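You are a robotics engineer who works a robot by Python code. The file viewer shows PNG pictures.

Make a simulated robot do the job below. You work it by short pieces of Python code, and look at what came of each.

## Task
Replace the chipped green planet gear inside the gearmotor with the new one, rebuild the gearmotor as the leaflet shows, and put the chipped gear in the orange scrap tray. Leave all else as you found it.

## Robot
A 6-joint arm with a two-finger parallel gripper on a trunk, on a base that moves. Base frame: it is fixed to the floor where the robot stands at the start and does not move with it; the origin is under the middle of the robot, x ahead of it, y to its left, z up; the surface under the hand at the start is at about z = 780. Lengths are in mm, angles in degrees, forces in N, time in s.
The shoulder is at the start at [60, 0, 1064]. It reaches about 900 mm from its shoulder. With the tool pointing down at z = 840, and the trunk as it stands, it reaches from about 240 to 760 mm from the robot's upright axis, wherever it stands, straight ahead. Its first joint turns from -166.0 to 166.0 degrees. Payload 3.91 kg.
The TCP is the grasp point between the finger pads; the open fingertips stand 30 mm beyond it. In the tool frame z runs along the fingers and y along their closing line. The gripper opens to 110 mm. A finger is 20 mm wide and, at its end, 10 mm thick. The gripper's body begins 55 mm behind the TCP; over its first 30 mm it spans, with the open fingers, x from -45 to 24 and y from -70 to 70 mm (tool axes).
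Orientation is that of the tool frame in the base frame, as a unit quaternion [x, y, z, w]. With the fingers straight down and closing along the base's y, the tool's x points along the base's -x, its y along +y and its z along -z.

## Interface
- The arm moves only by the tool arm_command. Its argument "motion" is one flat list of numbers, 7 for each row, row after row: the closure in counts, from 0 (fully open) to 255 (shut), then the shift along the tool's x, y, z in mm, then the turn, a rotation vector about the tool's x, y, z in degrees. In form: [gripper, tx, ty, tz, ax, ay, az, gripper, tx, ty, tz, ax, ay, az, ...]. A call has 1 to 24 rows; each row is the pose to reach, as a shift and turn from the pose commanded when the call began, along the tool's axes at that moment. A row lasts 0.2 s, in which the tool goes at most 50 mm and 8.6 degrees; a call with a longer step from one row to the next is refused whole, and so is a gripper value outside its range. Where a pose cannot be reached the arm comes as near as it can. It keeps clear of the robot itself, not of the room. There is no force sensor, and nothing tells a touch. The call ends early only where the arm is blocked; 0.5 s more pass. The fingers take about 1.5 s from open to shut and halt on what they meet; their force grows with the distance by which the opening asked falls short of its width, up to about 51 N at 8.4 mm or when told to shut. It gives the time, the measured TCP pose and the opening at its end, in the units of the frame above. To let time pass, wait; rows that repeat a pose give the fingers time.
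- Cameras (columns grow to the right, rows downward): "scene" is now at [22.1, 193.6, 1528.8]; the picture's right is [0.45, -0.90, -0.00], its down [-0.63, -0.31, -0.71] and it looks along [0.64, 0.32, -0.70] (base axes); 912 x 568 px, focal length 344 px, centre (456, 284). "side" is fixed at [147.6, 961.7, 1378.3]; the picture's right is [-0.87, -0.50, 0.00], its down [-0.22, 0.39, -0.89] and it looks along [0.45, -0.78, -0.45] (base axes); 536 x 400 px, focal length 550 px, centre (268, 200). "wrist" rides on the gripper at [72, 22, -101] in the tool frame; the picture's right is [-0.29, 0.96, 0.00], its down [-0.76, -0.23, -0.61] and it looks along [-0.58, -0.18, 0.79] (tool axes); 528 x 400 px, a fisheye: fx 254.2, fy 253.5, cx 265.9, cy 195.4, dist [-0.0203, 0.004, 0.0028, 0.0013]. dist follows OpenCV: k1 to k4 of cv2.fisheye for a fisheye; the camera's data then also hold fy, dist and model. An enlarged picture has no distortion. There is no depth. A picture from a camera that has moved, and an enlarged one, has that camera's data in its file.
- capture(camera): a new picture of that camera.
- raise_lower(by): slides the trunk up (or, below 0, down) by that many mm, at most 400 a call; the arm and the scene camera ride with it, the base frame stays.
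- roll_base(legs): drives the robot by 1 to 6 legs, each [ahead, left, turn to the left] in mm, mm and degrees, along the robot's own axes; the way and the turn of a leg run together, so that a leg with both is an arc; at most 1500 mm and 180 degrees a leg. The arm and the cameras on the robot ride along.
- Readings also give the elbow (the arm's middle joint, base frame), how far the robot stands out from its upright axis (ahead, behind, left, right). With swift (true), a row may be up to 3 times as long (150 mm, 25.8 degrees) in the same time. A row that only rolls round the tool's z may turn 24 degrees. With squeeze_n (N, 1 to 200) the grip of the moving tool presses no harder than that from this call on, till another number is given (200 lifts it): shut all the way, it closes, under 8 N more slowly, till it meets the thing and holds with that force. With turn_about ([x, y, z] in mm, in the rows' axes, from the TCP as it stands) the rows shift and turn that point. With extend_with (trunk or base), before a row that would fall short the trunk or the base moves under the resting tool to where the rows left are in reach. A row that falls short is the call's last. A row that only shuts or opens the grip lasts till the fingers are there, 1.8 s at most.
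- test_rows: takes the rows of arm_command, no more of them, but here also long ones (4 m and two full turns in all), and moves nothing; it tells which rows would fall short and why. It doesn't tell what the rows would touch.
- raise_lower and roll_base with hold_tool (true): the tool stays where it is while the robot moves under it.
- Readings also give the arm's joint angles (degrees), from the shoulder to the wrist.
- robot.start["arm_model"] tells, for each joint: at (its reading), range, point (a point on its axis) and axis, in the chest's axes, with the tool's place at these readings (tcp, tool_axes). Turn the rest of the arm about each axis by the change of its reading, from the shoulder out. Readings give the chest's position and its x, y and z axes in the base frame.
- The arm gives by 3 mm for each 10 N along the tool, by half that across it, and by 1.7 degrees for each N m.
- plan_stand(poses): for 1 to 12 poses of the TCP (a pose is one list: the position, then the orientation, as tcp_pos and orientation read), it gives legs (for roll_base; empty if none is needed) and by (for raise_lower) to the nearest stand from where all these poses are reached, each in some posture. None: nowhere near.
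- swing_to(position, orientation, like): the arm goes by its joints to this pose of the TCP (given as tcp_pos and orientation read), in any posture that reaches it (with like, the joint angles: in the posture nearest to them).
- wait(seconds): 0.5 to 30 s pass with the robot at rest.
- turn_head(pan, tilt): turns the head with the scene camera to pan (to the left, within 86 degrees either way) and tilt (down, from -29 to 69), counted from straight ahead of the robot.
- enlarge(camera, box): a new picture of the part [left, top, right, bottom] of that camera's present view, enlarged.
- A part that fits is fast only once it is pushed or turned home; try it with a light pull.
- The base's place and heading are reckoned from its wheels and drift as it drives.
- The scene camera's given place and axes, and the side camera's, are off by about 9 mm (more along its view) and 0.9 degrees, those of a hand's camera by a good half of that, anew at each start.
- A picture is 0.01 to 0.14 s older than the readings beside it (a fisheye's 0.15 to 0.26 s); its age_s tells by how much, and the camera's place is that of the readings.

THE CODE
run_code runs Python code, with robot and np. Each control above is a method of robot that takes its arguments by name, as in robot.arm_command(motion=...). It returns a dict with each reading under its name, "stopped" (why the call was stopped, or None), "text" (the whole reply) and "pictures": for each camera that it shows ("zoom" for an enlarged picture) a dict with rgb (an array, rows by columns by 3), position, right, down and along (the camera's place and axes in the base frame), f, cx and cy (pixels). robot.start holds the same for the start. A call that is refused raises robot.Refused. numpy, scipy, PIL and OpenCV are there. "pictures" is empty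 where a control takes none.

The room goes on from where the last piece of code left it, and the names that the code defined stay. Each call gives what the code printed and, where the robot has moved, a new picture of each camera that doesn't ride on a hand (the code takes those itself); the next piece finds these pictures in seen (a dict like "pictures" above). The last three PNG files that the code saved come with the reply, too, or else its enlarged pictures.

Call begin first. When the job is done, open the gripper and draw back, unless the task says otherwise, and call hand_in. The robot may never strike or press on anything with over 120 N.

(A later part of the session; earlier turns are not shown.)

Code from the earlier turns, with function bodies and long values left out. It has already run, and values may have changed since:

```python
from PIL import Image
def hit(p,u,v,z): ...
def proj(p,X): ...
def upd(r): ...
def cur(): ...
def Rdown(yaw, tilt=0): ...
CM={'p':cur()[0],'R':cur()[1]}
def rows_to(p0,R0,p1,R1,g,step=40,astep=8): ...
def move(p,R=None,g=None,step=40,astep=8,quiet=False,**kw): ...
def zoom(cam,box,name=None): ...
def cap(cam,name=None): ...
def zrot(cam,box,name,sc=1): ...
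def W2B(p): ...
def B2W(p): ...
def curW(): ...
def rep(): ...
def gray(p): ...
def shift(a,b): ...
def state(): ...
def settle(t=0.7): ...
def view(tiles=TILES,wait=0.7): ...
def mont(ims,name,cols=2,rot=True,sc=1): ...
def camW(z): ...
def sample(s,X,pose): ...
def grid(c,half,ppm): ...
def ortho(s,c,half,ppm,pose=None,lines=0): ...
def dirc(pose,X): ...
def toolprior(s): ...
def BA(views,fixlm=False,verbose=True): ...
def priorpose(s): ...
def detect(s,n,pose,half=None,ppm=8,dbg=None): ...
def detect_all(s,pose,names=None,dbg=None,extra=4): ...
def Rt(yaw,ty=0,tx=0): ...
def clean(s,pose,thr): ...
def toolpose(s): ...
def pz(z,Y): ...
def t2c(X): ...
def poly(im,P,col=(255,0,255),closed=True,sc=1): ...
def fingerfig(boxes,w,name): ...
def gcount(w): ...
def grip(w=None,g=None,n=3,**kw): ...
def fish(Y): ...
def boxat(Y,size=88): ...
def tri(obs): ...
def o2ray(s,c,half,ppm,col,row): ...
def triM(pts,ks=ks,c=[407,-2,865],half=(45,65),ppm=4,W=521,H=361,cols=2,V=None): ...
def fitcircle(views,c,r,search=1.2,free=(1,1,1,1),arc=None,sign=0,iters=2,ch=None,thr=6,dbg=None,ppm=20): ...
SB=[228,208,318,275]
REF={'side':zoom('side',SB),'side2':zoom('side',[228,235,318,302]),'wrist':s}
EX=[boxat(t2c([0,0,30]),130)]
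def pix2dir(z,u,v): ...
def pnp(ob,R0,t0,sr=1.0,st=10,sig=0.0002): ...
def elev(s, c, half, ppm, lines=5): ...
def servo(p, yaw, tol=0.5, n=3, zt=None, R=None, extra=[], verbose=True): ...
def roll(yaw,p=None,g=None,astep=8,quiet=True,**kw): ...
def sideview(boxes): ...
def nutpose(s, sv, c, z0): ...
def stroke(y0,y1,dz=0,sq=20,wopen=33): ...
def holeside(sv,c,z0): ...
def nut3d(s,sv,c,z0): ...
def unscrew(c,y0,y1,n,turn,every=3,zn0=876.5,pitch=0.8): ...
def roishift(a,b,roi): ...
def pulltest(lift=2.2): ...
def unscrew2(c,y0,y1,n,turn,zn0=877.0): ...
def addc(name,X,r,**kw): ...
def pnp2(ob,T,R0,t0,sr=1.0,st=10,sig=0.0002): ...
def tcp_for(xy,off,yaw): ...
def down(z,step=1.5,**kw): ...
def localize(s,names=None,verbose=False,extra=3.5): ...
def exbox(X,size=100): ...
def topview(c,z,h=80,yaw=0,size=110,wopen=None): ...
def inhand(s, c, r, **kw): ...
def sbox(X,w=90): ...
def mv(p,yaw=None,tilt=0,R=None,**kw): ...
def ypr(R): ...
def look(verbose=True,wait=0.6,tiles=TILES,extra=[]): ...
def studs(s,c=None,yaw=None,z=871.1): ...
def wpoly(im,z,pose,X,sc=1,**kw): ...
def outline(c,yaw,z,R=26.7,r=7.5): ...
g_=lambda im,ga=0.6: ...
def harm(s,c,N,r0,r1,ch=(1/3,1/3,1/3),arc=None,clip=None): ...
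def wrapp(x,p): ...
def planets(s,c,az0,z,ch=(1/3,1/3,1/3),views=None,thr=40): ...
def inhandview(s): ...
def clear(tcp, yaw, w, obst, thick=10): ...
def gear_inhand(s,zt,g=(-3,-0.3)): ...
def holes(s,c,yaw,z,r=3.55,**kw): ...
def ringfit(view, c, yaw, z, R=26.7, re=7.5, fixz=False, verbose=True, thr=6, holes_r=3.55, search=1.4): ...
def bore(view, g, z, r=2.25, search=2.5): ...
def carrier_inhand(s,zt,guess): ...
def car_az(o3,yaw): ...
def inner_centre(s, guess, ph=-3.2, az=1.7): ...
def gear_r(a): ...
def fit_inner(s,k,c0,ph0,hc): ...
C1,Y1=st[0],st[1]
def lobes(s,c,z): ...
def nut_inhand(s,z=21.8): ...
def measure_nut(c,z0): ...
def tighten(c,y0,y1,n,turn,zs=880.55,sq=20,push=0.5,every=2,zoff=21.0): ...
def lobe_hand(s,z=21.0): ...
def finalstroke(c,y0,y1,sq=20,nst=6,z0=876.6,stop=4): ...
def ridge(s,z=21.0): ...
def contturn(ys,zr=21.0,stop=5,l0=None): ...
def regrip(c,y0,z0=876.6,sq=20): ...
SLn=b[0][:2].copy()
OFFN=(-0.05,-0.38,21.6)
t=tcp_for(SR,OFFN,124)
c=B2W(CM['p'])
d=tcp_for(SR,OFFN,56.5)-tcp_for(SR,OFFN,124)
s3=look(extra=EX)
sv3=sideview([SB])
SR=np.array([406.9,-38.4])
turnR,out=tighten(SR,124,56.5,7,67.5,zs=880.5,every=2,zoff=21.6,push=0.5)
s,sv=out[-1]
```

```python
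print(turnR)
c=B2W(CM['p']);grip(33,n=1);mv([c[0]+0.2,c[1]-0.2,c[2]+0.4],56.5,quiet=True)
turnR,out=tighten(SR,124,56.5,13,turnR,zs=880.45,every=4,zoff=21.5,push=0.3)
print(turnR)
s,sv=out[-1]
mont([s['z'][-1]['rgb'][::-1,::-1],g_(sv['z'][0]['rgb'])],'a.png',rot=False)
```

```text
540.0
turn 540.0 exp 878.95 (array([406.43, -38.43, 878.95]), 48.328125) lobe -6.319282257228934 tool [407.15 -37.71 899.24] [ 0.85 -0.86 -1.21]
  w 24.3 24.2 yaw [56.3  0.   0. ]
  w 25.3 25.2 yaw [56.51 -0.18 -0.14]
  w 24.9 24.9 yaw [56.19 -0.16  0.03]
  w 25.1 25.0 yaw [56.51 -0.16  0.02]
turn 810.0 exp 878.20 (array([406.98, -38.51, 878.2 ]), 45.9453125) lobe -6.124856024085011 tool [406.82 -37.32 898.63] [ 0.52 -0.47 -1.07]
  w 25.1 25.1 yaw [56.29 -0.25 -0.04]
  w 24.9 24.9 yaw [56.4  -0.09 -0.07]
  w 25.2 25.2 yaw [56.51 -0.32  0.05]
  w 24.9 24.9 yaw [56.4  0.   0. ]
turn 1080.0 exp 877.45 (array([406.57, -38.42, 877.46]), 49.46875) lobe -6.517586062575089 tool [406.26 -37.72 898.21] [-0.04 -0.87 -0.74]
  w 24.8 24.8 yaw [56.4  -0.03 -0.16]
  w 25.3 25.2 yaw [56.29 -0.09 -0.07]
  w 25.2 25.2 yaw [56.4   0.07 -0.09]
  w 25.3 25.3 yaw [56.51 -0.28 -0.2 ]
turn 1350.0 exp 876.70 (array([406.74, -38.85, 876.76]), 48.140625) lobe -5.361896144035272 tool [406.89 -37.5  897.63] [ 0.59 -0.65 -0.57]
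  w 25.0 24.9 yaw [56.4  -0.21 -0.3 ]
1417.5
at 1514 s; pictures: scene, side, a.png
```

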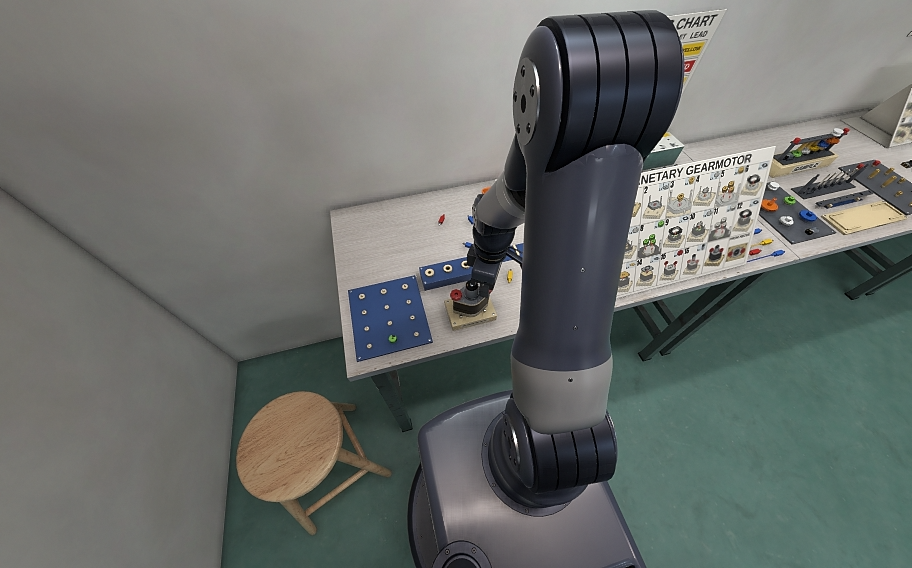

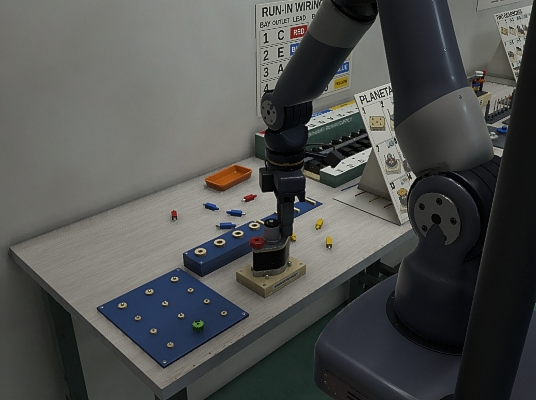

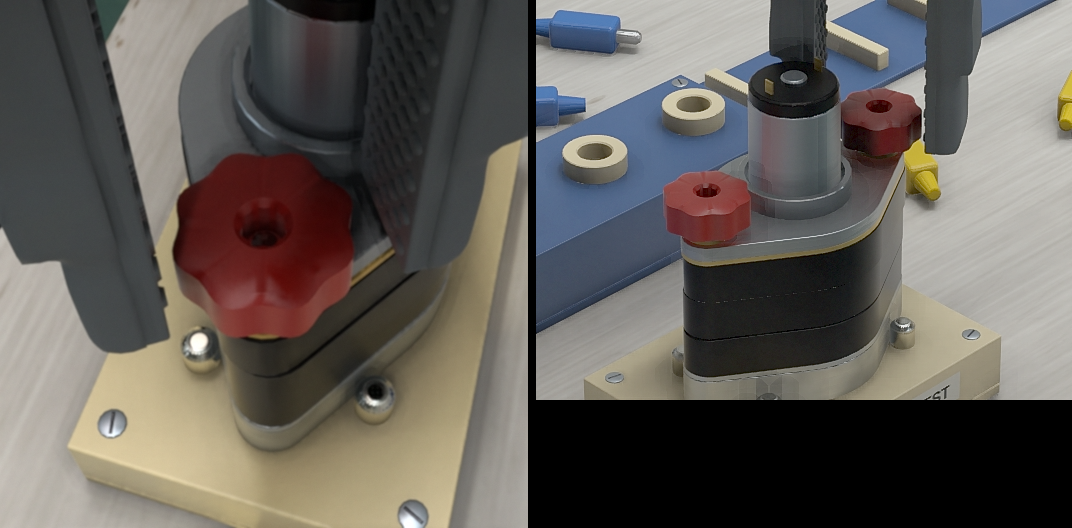

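```python
def contturn2(ys,zr=21.2,stop=6):
    ims=[];l0=None
    for y in ys:
        roll(y,astep=4);s1=look(verbose=False,extra=EX);a1,r1,q=ridge(s1,zr);_,l1=lobe_hand(s1,zr)
        if l0 is None:l0=l1;r0=r1
        dl=(l1-l0+22.5)%45-22.5;dr=(r1-r0+22.5)%45-22.5
        print('y %.1f'%y,'true',s1['ypr'],'slip lobe %.1f ridge %.1f (q %.2f)'%(dl,dr,q),'W lobe %.1f'%((l1+s1['ypr'][0]+22.5)%45-22.5),a1[:2],s1['tp'],s1['w']);ims.append(s1['z'][-1]['rgb'])
        if dl>stop and dr>stop:break
    return ims
s,sv=regrip(SR,124,sq=28,z0=877.1)
ims=contturn2([124,113,102,91,80,69,58])
mont([ims[0]]+ims[-2:]+[g_(sv['z'][0]['rgb'])[::-1,::-1]],'a.png')
```

```text
before (array([406.64, -38.73, 876.62]), 48.7265625) tool [405.48 -37.73 897.29] ridge W 6.3
w 24.8
y 124.0 true [123.93   0.14  -0.03] slip lobe 0.0 ridge 0.0 (q 0.07) W lobe 15.7 [ 0.86 -0.48] [405.83 -38.07 896.93] 24.8
y 113.0 true [113.07  -0.23  -0.18] slip lobe -0.0 ridge 4.1 (q 0.13) W lobe 4.9 [ 0.79 -0.64] [405.85 -37.59 896.66] 24.8
y 102.0 true [102.14   0.2    0.04] slip lobe -0.5 ridge 15.5 (q 0.17) W lobe -6.6 [ 0.91 -0.49] [406.35 -37.75 896.78] 24.8
y 91.0 true [91.28 -0.04 -0.06] slip lobe 1.1 ridge 15.2 (q 0.18) W lobe -15.8 [ 0.71 -0.49] [406.54 -37.64 896.59] 24.8
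y 80.0 true [80.04 -0.2  -0.18] slip lobe 1.4 ridge 14.7 (q 0.13) W lobe 18.3 [ 0.77 -0.5 ] [406.61 -37.44 896.64] 24.8
y 69.0 true [69.11 -0.01 -0.23] slip lobe 3.2 ridge 11.6 (q 0.09) W lobe 9.1 [ 0.95 -0.49] [406.89 -37.43 896.64] 24.8
y 58.0 true [58.23 -0.03 -0.3 ] slip lobe 3.3 ridge 2.1 (q 0.08) W lobe -1.7 [ 0.86 -0.5 ] [406.97 -37.6  896.71] 24.8
at 1528 s; pictures: scene, side, a.png
```

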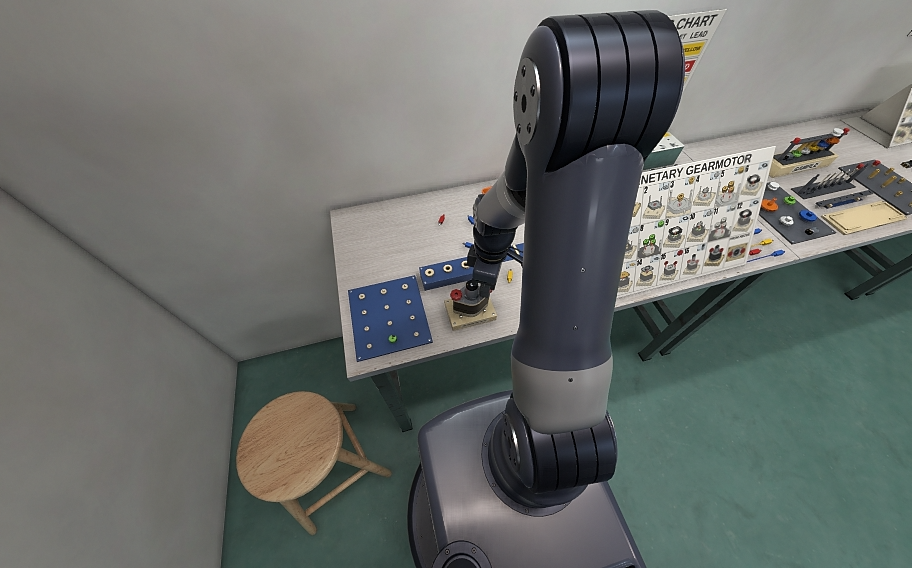

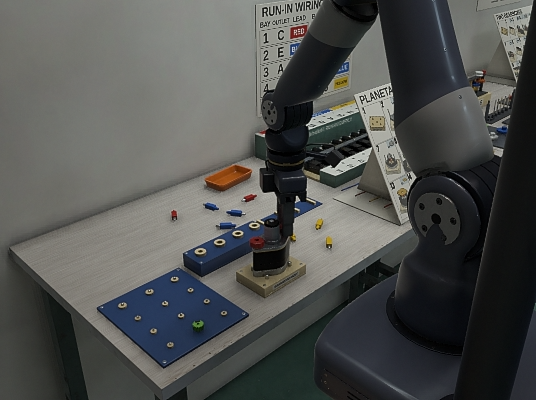

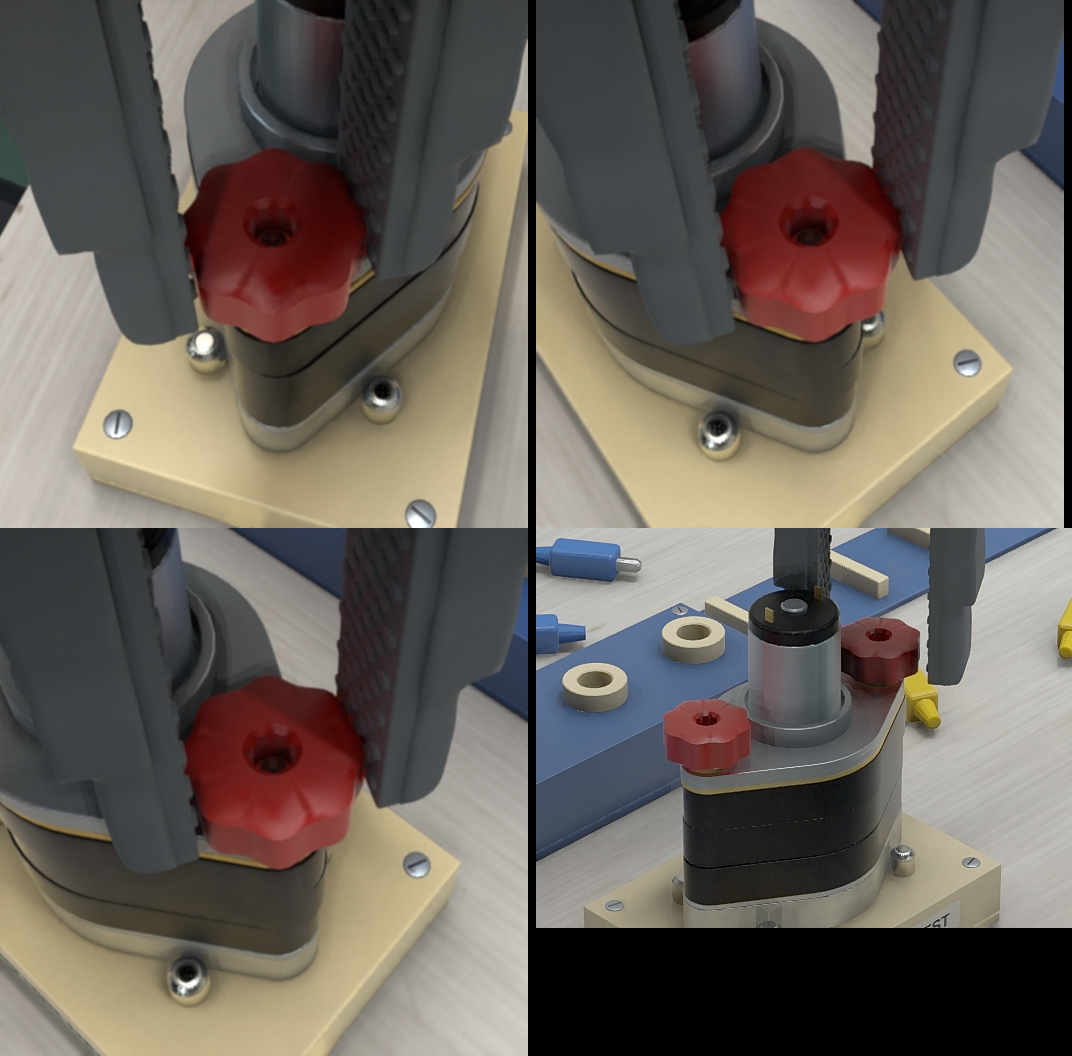

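```python
s,sv=regrip(SR,120,sq=35,z0=877.1)
ims=contturn2([120,112,104,96,88,80,72,64],stop=5)
mont([ims[0]]+ims[-2:]+[g_(sv['z'][0]['rgb'])[::-1,::-1]],'a.png')
```

```text
before (array([406.74, -38.89, 876.54]), 50.796875) tool [406.41 -38.04 896.85] ridge W 1.7
w 24.8
y 120.0 true [120.11   0.02   0.  ] slip lobe 0.0 ridge 0.0 (q 0.04) W lobe 3.8 [ 0.58 -0.52] [405.85 -37.8  896.49] 24.8
y 112.0 true [112.19  -0.11  -0.17] slip lobe -0.4 ridge -10.8 (q 0.14) W lobe -4.5 [ 0.94 -0.56] [405.78 -37.61 896.44] 24.8
y 104.0 true [104.17  -0.05  -0.09] slip lobe -0.4 ridge -8.0 (q 0.12) W lobe -12.5 [ 0.96 -0.51] [406.09 -37.64 896.61] 24.8
y 96.0 true [96.06 -0.04 -0.07] slip lobe -1.5 ridge -4.6 (q 0.15) W lobe -21.7 [ 0.95 -0.5 ] [406.25 -37.59 896.45] 24.8
y 88.0 true [88.16 -0.05  0.04] slip lobe -1.2 ridge -4.9 (q 0.17) W lobe 15.7 [ 0.93 -0.5 ] [406.62 -37.49 896.46] 24.8
y 80.0 true [80.36 -0.31 -0.1 ] slip lobe 1.6 ridge -1.2 (q 0.18) W lobe 10.7 [ 1.49 -0.48] [406.85 -36.67 896.35] 24.8
y 72.0 true [72.25 -0.   -0.25] slip lobe 8.7 ridge 4.7 (q 0.11) W lobe 9.6 [ 0.88 -0.47] [406.67 -37.46 896.68] 24.8
y 64.0 true [64.28 -0.07 -0.09] slip lobe 17.3 ridge -4.9 (q 0.04) W lobe 10.3 [ 0.76 -0.45] [407.07 -37.7  896.78] 24.7
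at 1543 s; pictures: scene, side, a.png
```

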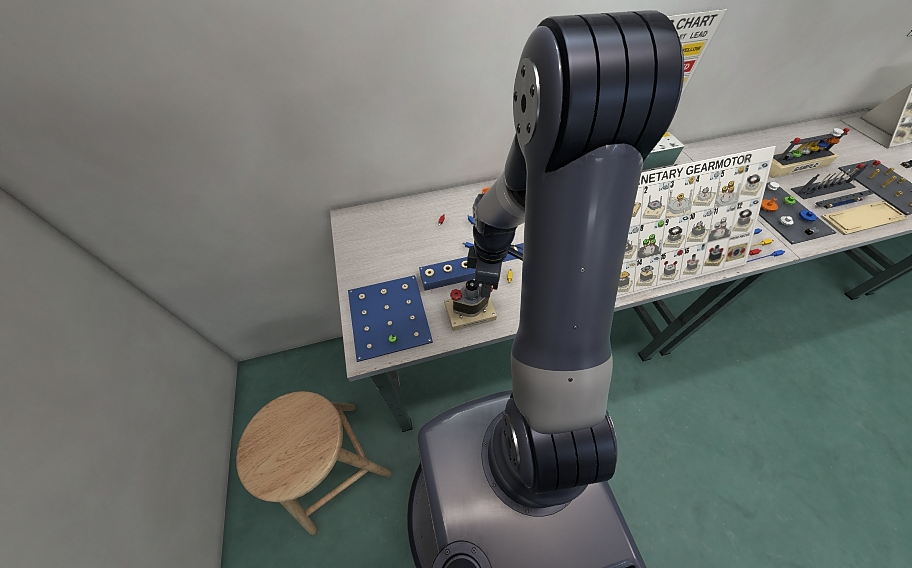

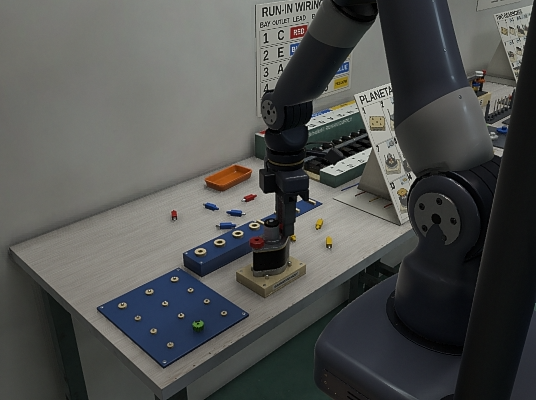

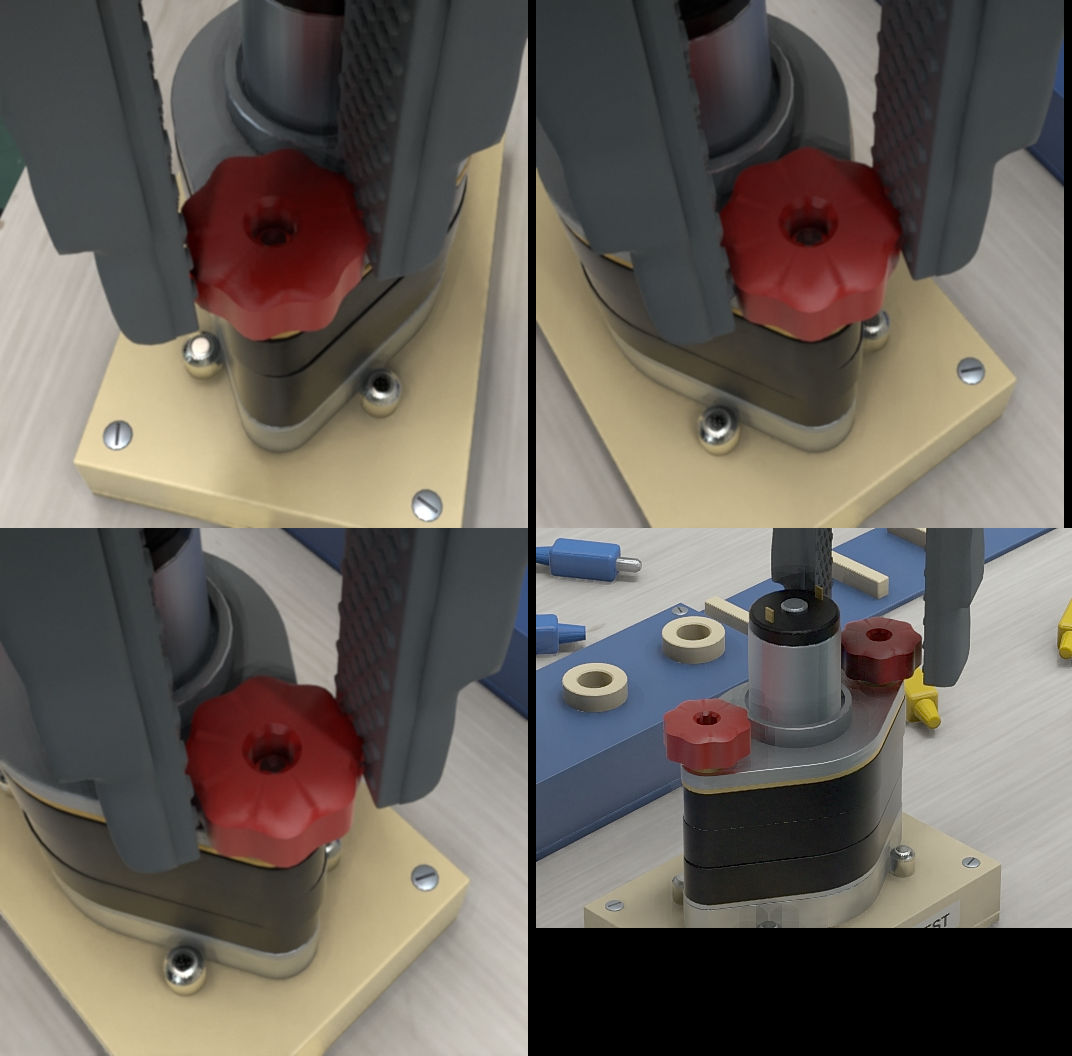

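```python
s,sv=regrip(SR,112,sq=42,z0=877.3)
ims=contturn2([112,104,96,88,80,72],stop=50)
mont(ims,'a.png',cols=3,sc=0.8)
```

```text
before (array([406.65, -38.92, 876.43]), 49.671875) tool [406.31 -37.4  897.57] ridge W -19.0
w 24.5
y 112.0 true [111.86  -0.16  -0.08] slip lobe 0.0 ridge 0.0 (q 0.10) W lobe 10.0 [ 1.31 -0.39] [406.   -37.63 897.37] 24.5
y 104.0 true [104.48  -0.04  -0.15] slip lobe 10.9 ridge 16.4 (q 0.19) W lobe 13.6 [ 1.43 -0.39] [405.97 -37.36 897.44] 24.4
y 96.0 true [96.69 -0.08 -0.02] slip lobe 21.0 ridge -20.8 (q 0.14) W lobe 15.8 [ 1.19 -0.46] [406.11 -37.54 897.21] 24.2
y 88.0 true [88.44 -0.12 -0.09] slip lobe -15.9 ridge -13.2 (q 0.15) W lobe 15.7 [ 1.14 -0.4 ] [406.2  -37.42 897.11] 24.7
y 80.0 true [80.76 -0.18 -0.22] slip lobe -12.0 ridge -8.7 (q 0.16) W lobe 11.9 [ 1.69 -0.4 ] [406.29 -36.68 897.05] 24.7
y 72.0 true [72.55 -0.14 -0.19] slip lobe -6.6 ridge -3.7 (q 0.11) W lobe 9.0 [ 0.67 -0.39] [406.4  -37.89 897.17] 24.7
at 1555 s; pictures: scene, side, a.png
```

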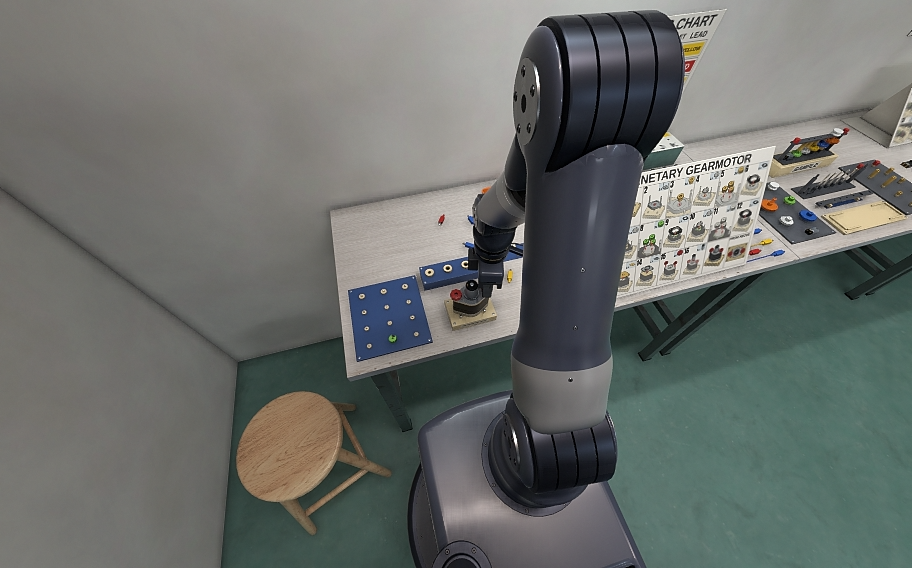

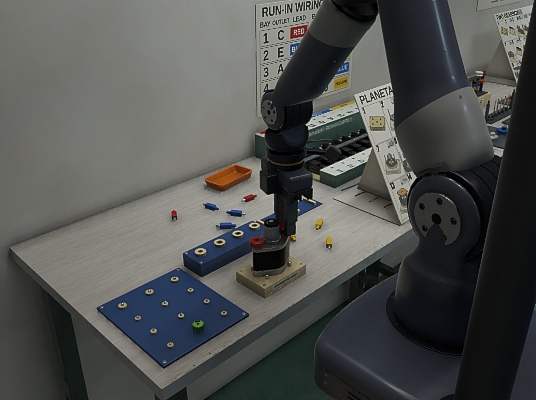

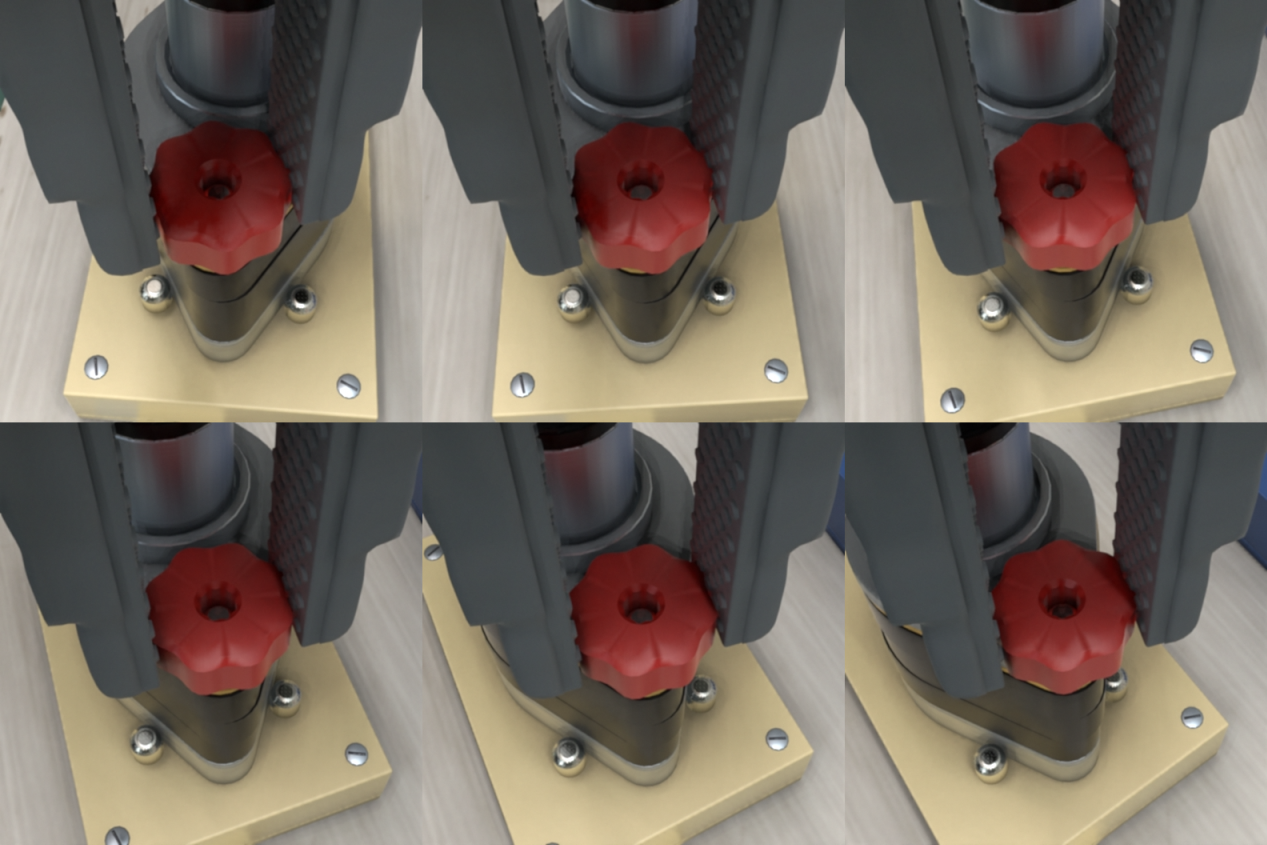

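```python
grip(33,n=2,squeeze_n=20);roll(90,astep=12)
down(915,step=6);down(956,step=25)
s=topview(C1,876.4,h=80,size=170,wopen=33)
aL=nutpose(s,None,SLn,876.4);aR=nutpose(s,None,SR,876.4);svT=sideview([SB]);sT=s
print(aL,aR,nut3d(s,svT,aL[0][:2],876.4),nut3d(s,svT,aR[0][:2],876.4),lobes(s,aL[0],873),lobes(s,aR[0],873))
print(type(REF['side']),type(REF['side2']))
r0=REF['side'];r0=r0['z'][0]['rgb'] if isinstance(r0,dict) and 'z' in r0 else (r0['rgb'] if isinstance(r0,dict) else r0)
mont([sT['z'][-1]['rgb'][::-1,::-1],g_(svT['z'][0]['rgb']),g_(r0)],'a.png',rot=False)
```

```text
true [475.81 -19.43 954.64] -cmd [ 1.4  -0.9  -1.76] yaw,tilt [-0.08  0.06  0.03] w 33.7 nlm 11 maxres 0.31
(array([407.61,  32.91, 876.4 ,   4.15]), 0.003726068547776684, 90) (array([406.72, -39.09, 876.4 ,   4.15]), 0.04650316749244876, 90) (array([407.48,  32.85, 876.12]), 38.7421875) (array([406.65, -39.25, 876.04]), 40.796875) (np.float64(-14.137051057824333), np.float64(12.905833333333332), np.float64(0.6165052094899798)) (np.float64(12.442874939355132), np.float64(12.864861111111113), np.float64(0.6061040821249232))
<class 'dict'> <class 'dict'>
at 1562 s; pictures: scene, side, a.png
```

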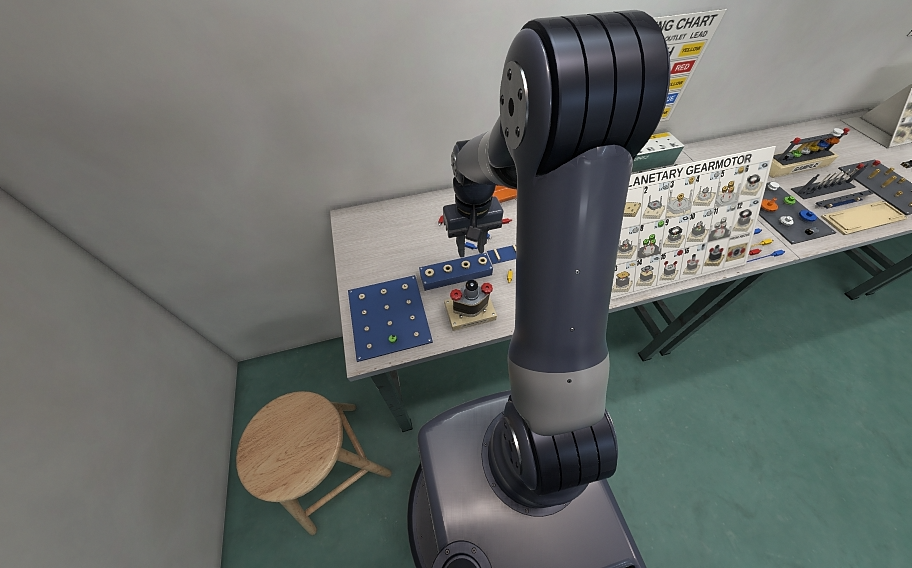

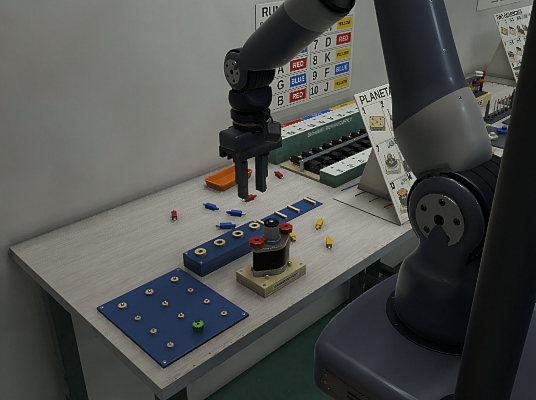

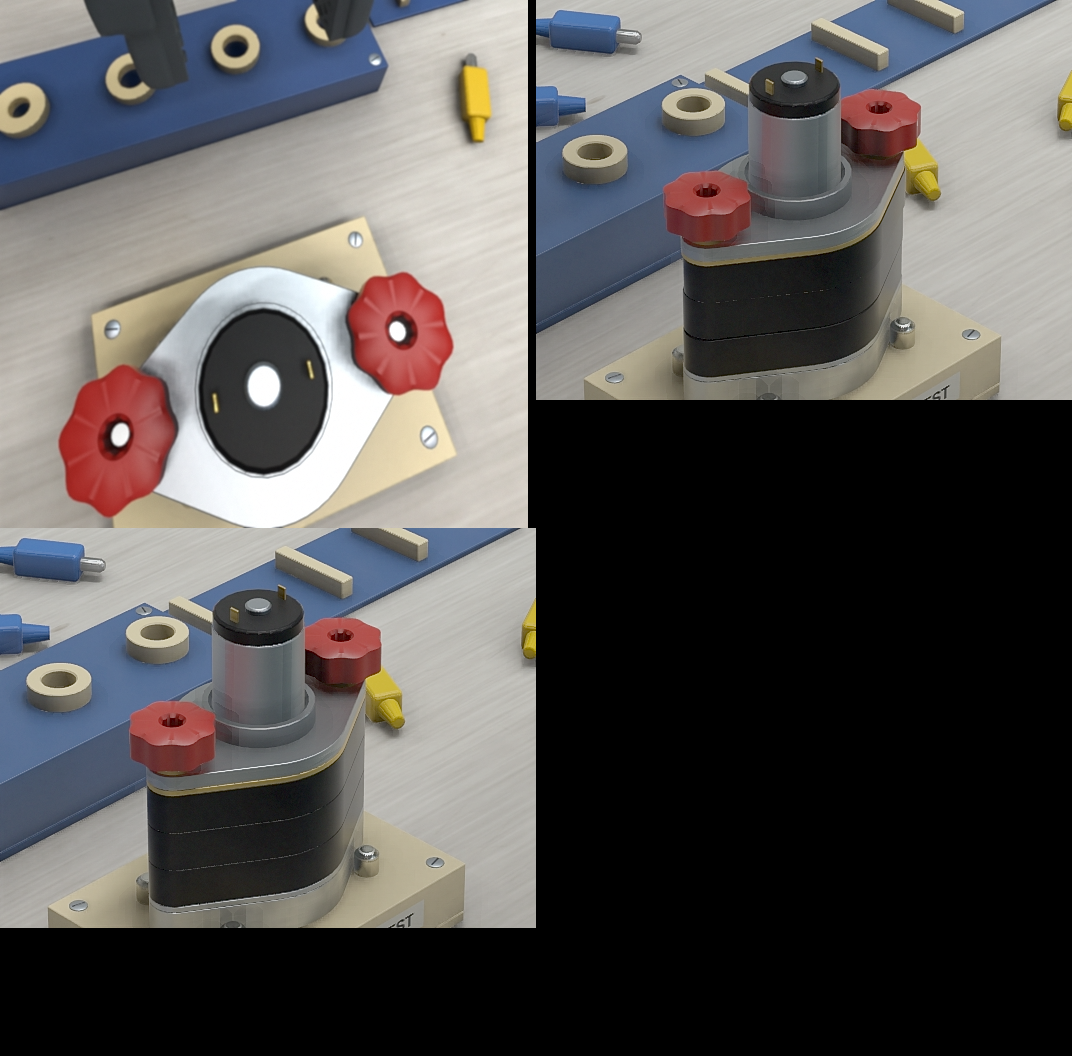

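```python
SL=aL[0][:2].copy()
t=tcp_for(SL,(0.1,-0.35),-66)
mv([t[0]-0.4,t[1]+0.8,956],-66,quiet=True)
mv([t[0]-0.4,t[1]+0.8,915],-66,step=12,quiet=True)
s=servo([*t,912],-66,tol=0.6,zt=2,n=2)
down(897.6,step=4)
s=look(extra=EX);print(t)
w=grip(g=255,n=2,squeeze_n=42);print(w)
ims=contturn([-66,-74,-82,-90,-98,-106],stop=15)
mont(ims,'a.png',cols=3,sc=0.8)
```

```text
true [408.53  32.51 914.6 ] -cmd [ 0.97 -1.25 -0.4 ] yaw,tilt [-65.91   0.07  -0.17] w 33.7 nlm 8 maxres 0.14
true [407.63  32.65 912.26] -cmd [ 0.55 -1.5  -0.52] yaw,tilt [-65.92   0.08  -0.15] w 33.7 nlm 7 maxres 0.13
true [407.66  32.71 897.06] -cmd [ 0.58 -1.43 -0.54] yaw,tilt [-65.92   0.12  -0.12] w 33.7 nlm 7 maxres 0.17
[407.97  32.96]
24.2
y -66.0 true [-65.86   0.12  -0.1 ] ridge -15.9 q 0.38 slip 0.0 W 8.2 [ 0.33 -0.37] [408.    33.   897.68] 24.2
y -74.0 true [-73.66  -0.02  -0.03] ridge -11.5 q 0.45 slip 4.5 W 4.9 [ 0.28 -0.3 ] [408.06  32.97 897.65] 24.6
y -82.0 true [-81.54  -0.06  -0.21] ridge -3.7 q 0.46 slip 12.2 W 4.7 [ 0.08 -0.3 ] [407.88  33.12 897.63] 24.7
y -90.0 true [-89.42  -0.11  -0.28] ridge 3.5 q 0.44 slip 19.5 W 4.1 [-0.03 -0.31] [407.77  33.17 897.58] 24.7
at 1576 s; pictures: scene, side, a.png
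```

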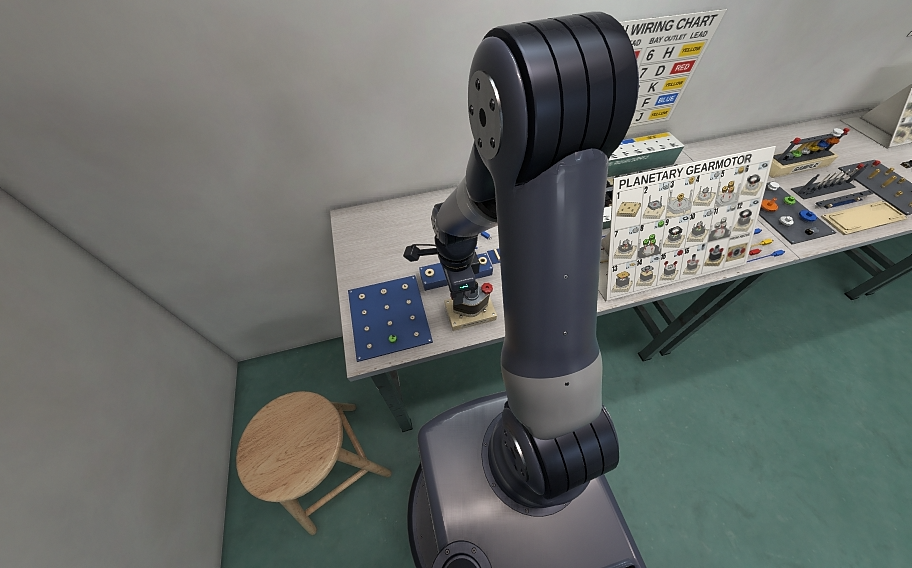

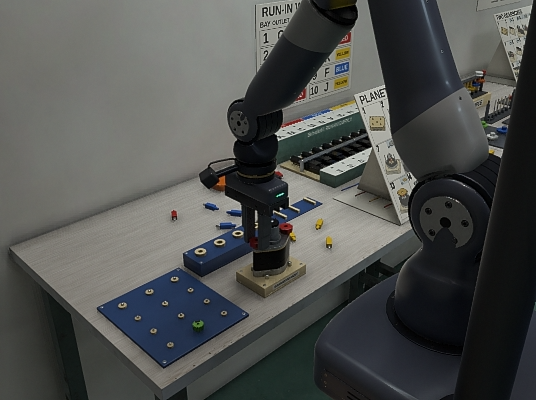

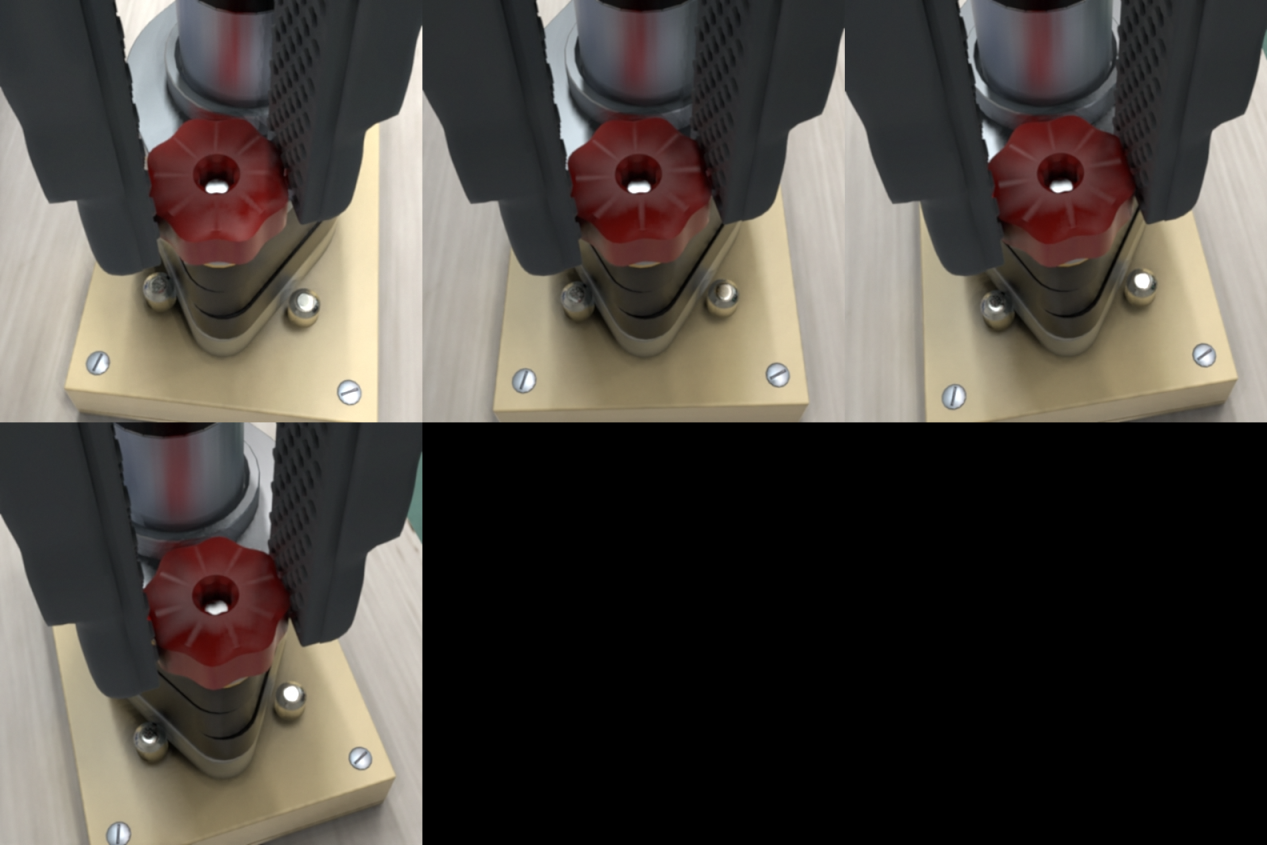

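```python
grip(33,n=2,squeeze_n=20)
down(915,step=6);down(956,step=25)
s=topview(C1,876.4,h=80,size=170,wopen=33)
aL=nutpose(s,None,SL,876.2);aR=nutpose(s,None,SR,876.2);svT=sideview([SB]);sT=s
print(aL,aR,nut3d(s,svT,aL[0][:2],876.4),nut3d(s,svT,aR[0][:2],876.4),lobes(s,aL[0],873),lobes(s,aR[0],873))
mv([445,176,956],0,quiet=True);settle(0.6)
z1=zoom('scene',[600,140,790,305]);z2=zoom('scene',[660,225,765,290]);z3=zoom('scene',[605,240,710,305])
Image.fromarray(z1['rgb']).save('a.png');Image.fromarray(z2['rgb']).save('b.png')
mont([sT['z'][-1]['rgb'][::-1,::-1],g_(svT['z'][0]['rgb'])],'c.png',rot=False)
```

```text
true [475.81 -19.21 955.09] -cmd [ 1.39 -0.68 -1.31] yaw,tilt [-0.07  0.08  0.04] w 33.0 nlm 11 maxres 0.21
(array([407.65,  32.93, 876.2 ,   4.15]), 0.0021419475390436205, 90) (array([406.76, -39.13, 876.2 ,   4.15]), 0.05047062970023264, 90) (array([407.53,  32.83, 876.09]), 38.3671875) (array([406.68, -39.27, 876.02]), 41.0) (np.float64(-17.621799566914756), np.float64(12.897916666666667), np.float64(0.6203942189135111)) (np.float64(12.491595412592165), np.float64(12.855694444444445), np.float64(0.609044283037219))
at 1584 s; pictures: scene, side, a.png, b.png, c.png
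```

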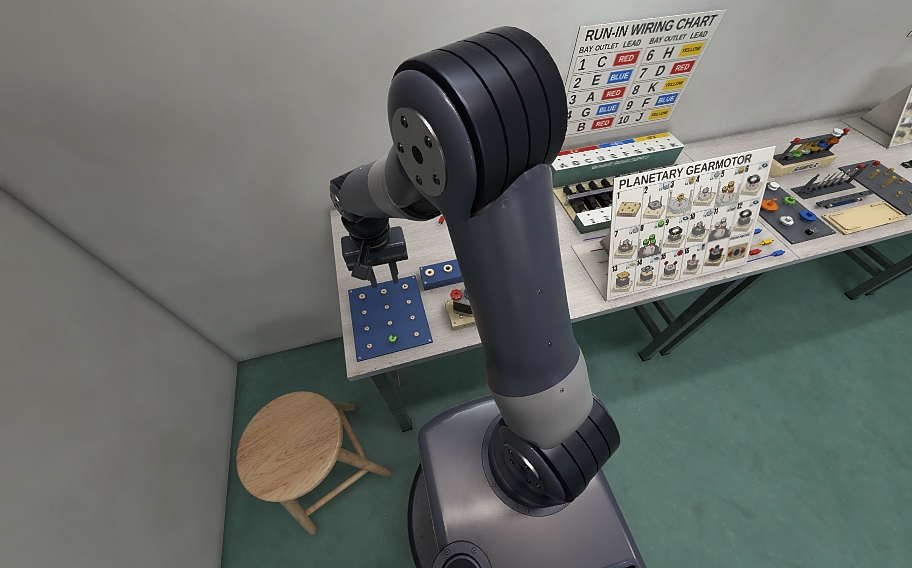

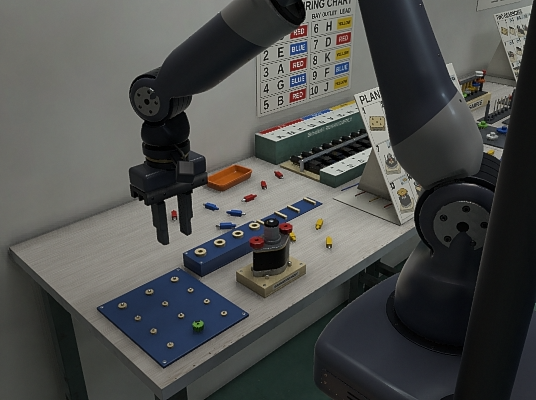

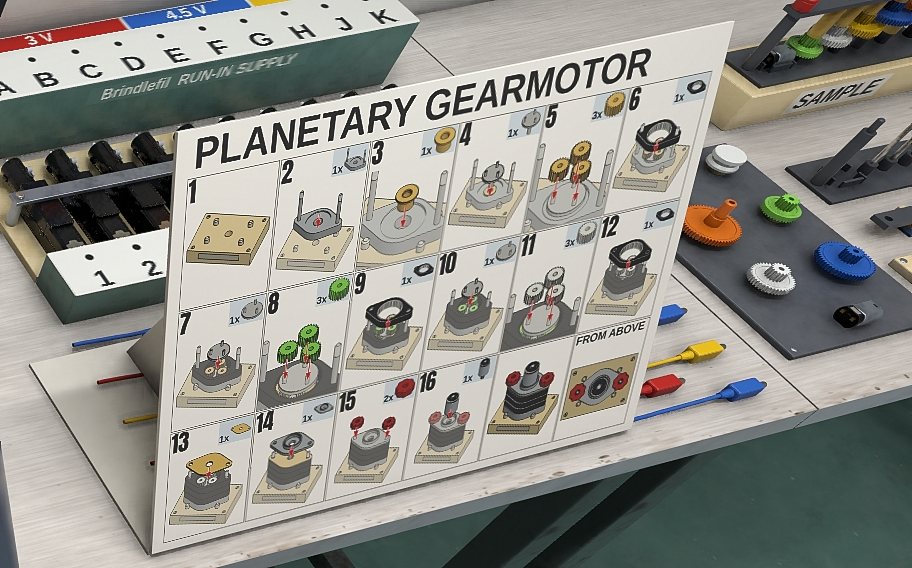

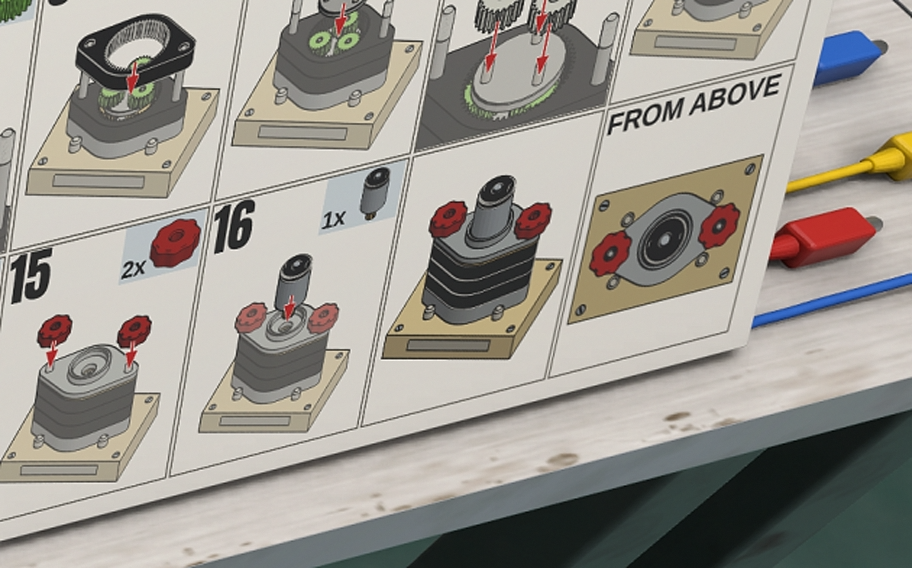

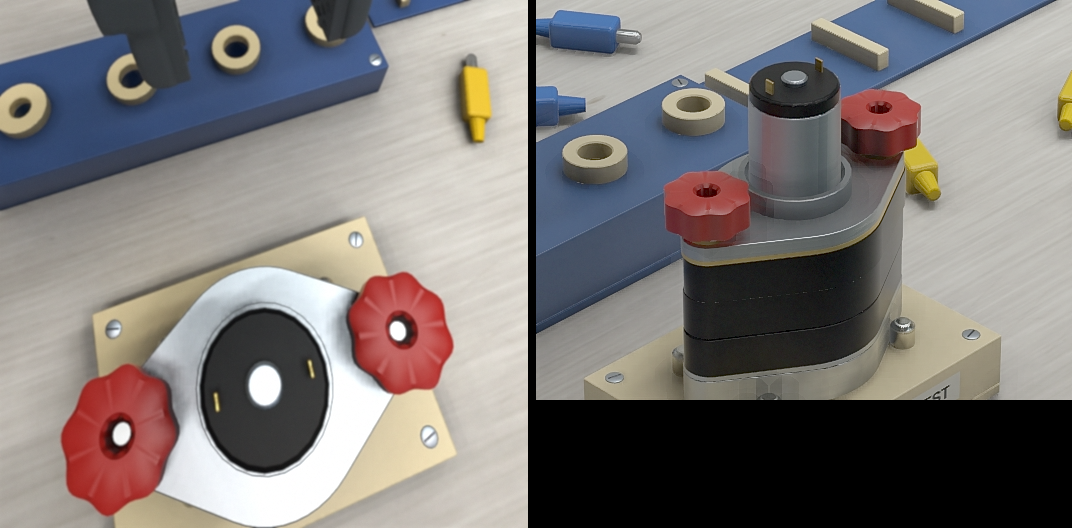

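```python
s=topview((377.3,192.0),799,h=75,wopen=28,size=70)
g=fitcircle([s],(377.3,192.0,799),1.7,search=1.2,sign=1,ch=(0,1,0),thr=8,free=(1,1,0,1),iters=3);print(g)
im=ortho(s,[377.3,192,799],14,16,lines=5)
zt=zoom('scene',[470,165,560,225]);zs=zoom('side',[190,150,280,215])
mont([im,s['z'][-1]['rgb'][::-1,::-1]],'a.png',rot=False)
mont([zt['rgb'],g_(zs['rgb'])],'b.png',rot=False)
```

```text
true [444.16 176.36 875.56] -cmd [-0.85  0.22  1.56] yaw,tilt [-0.15 -0.04  0.  ] w 28.5 nlm 10 maxres 0.27
(array([376.94, 191.69, 799.  ,   2.23]), 0.0012785700333000083, 90)
at 1585 s; pictures: scene, side, a.png, b.png
```

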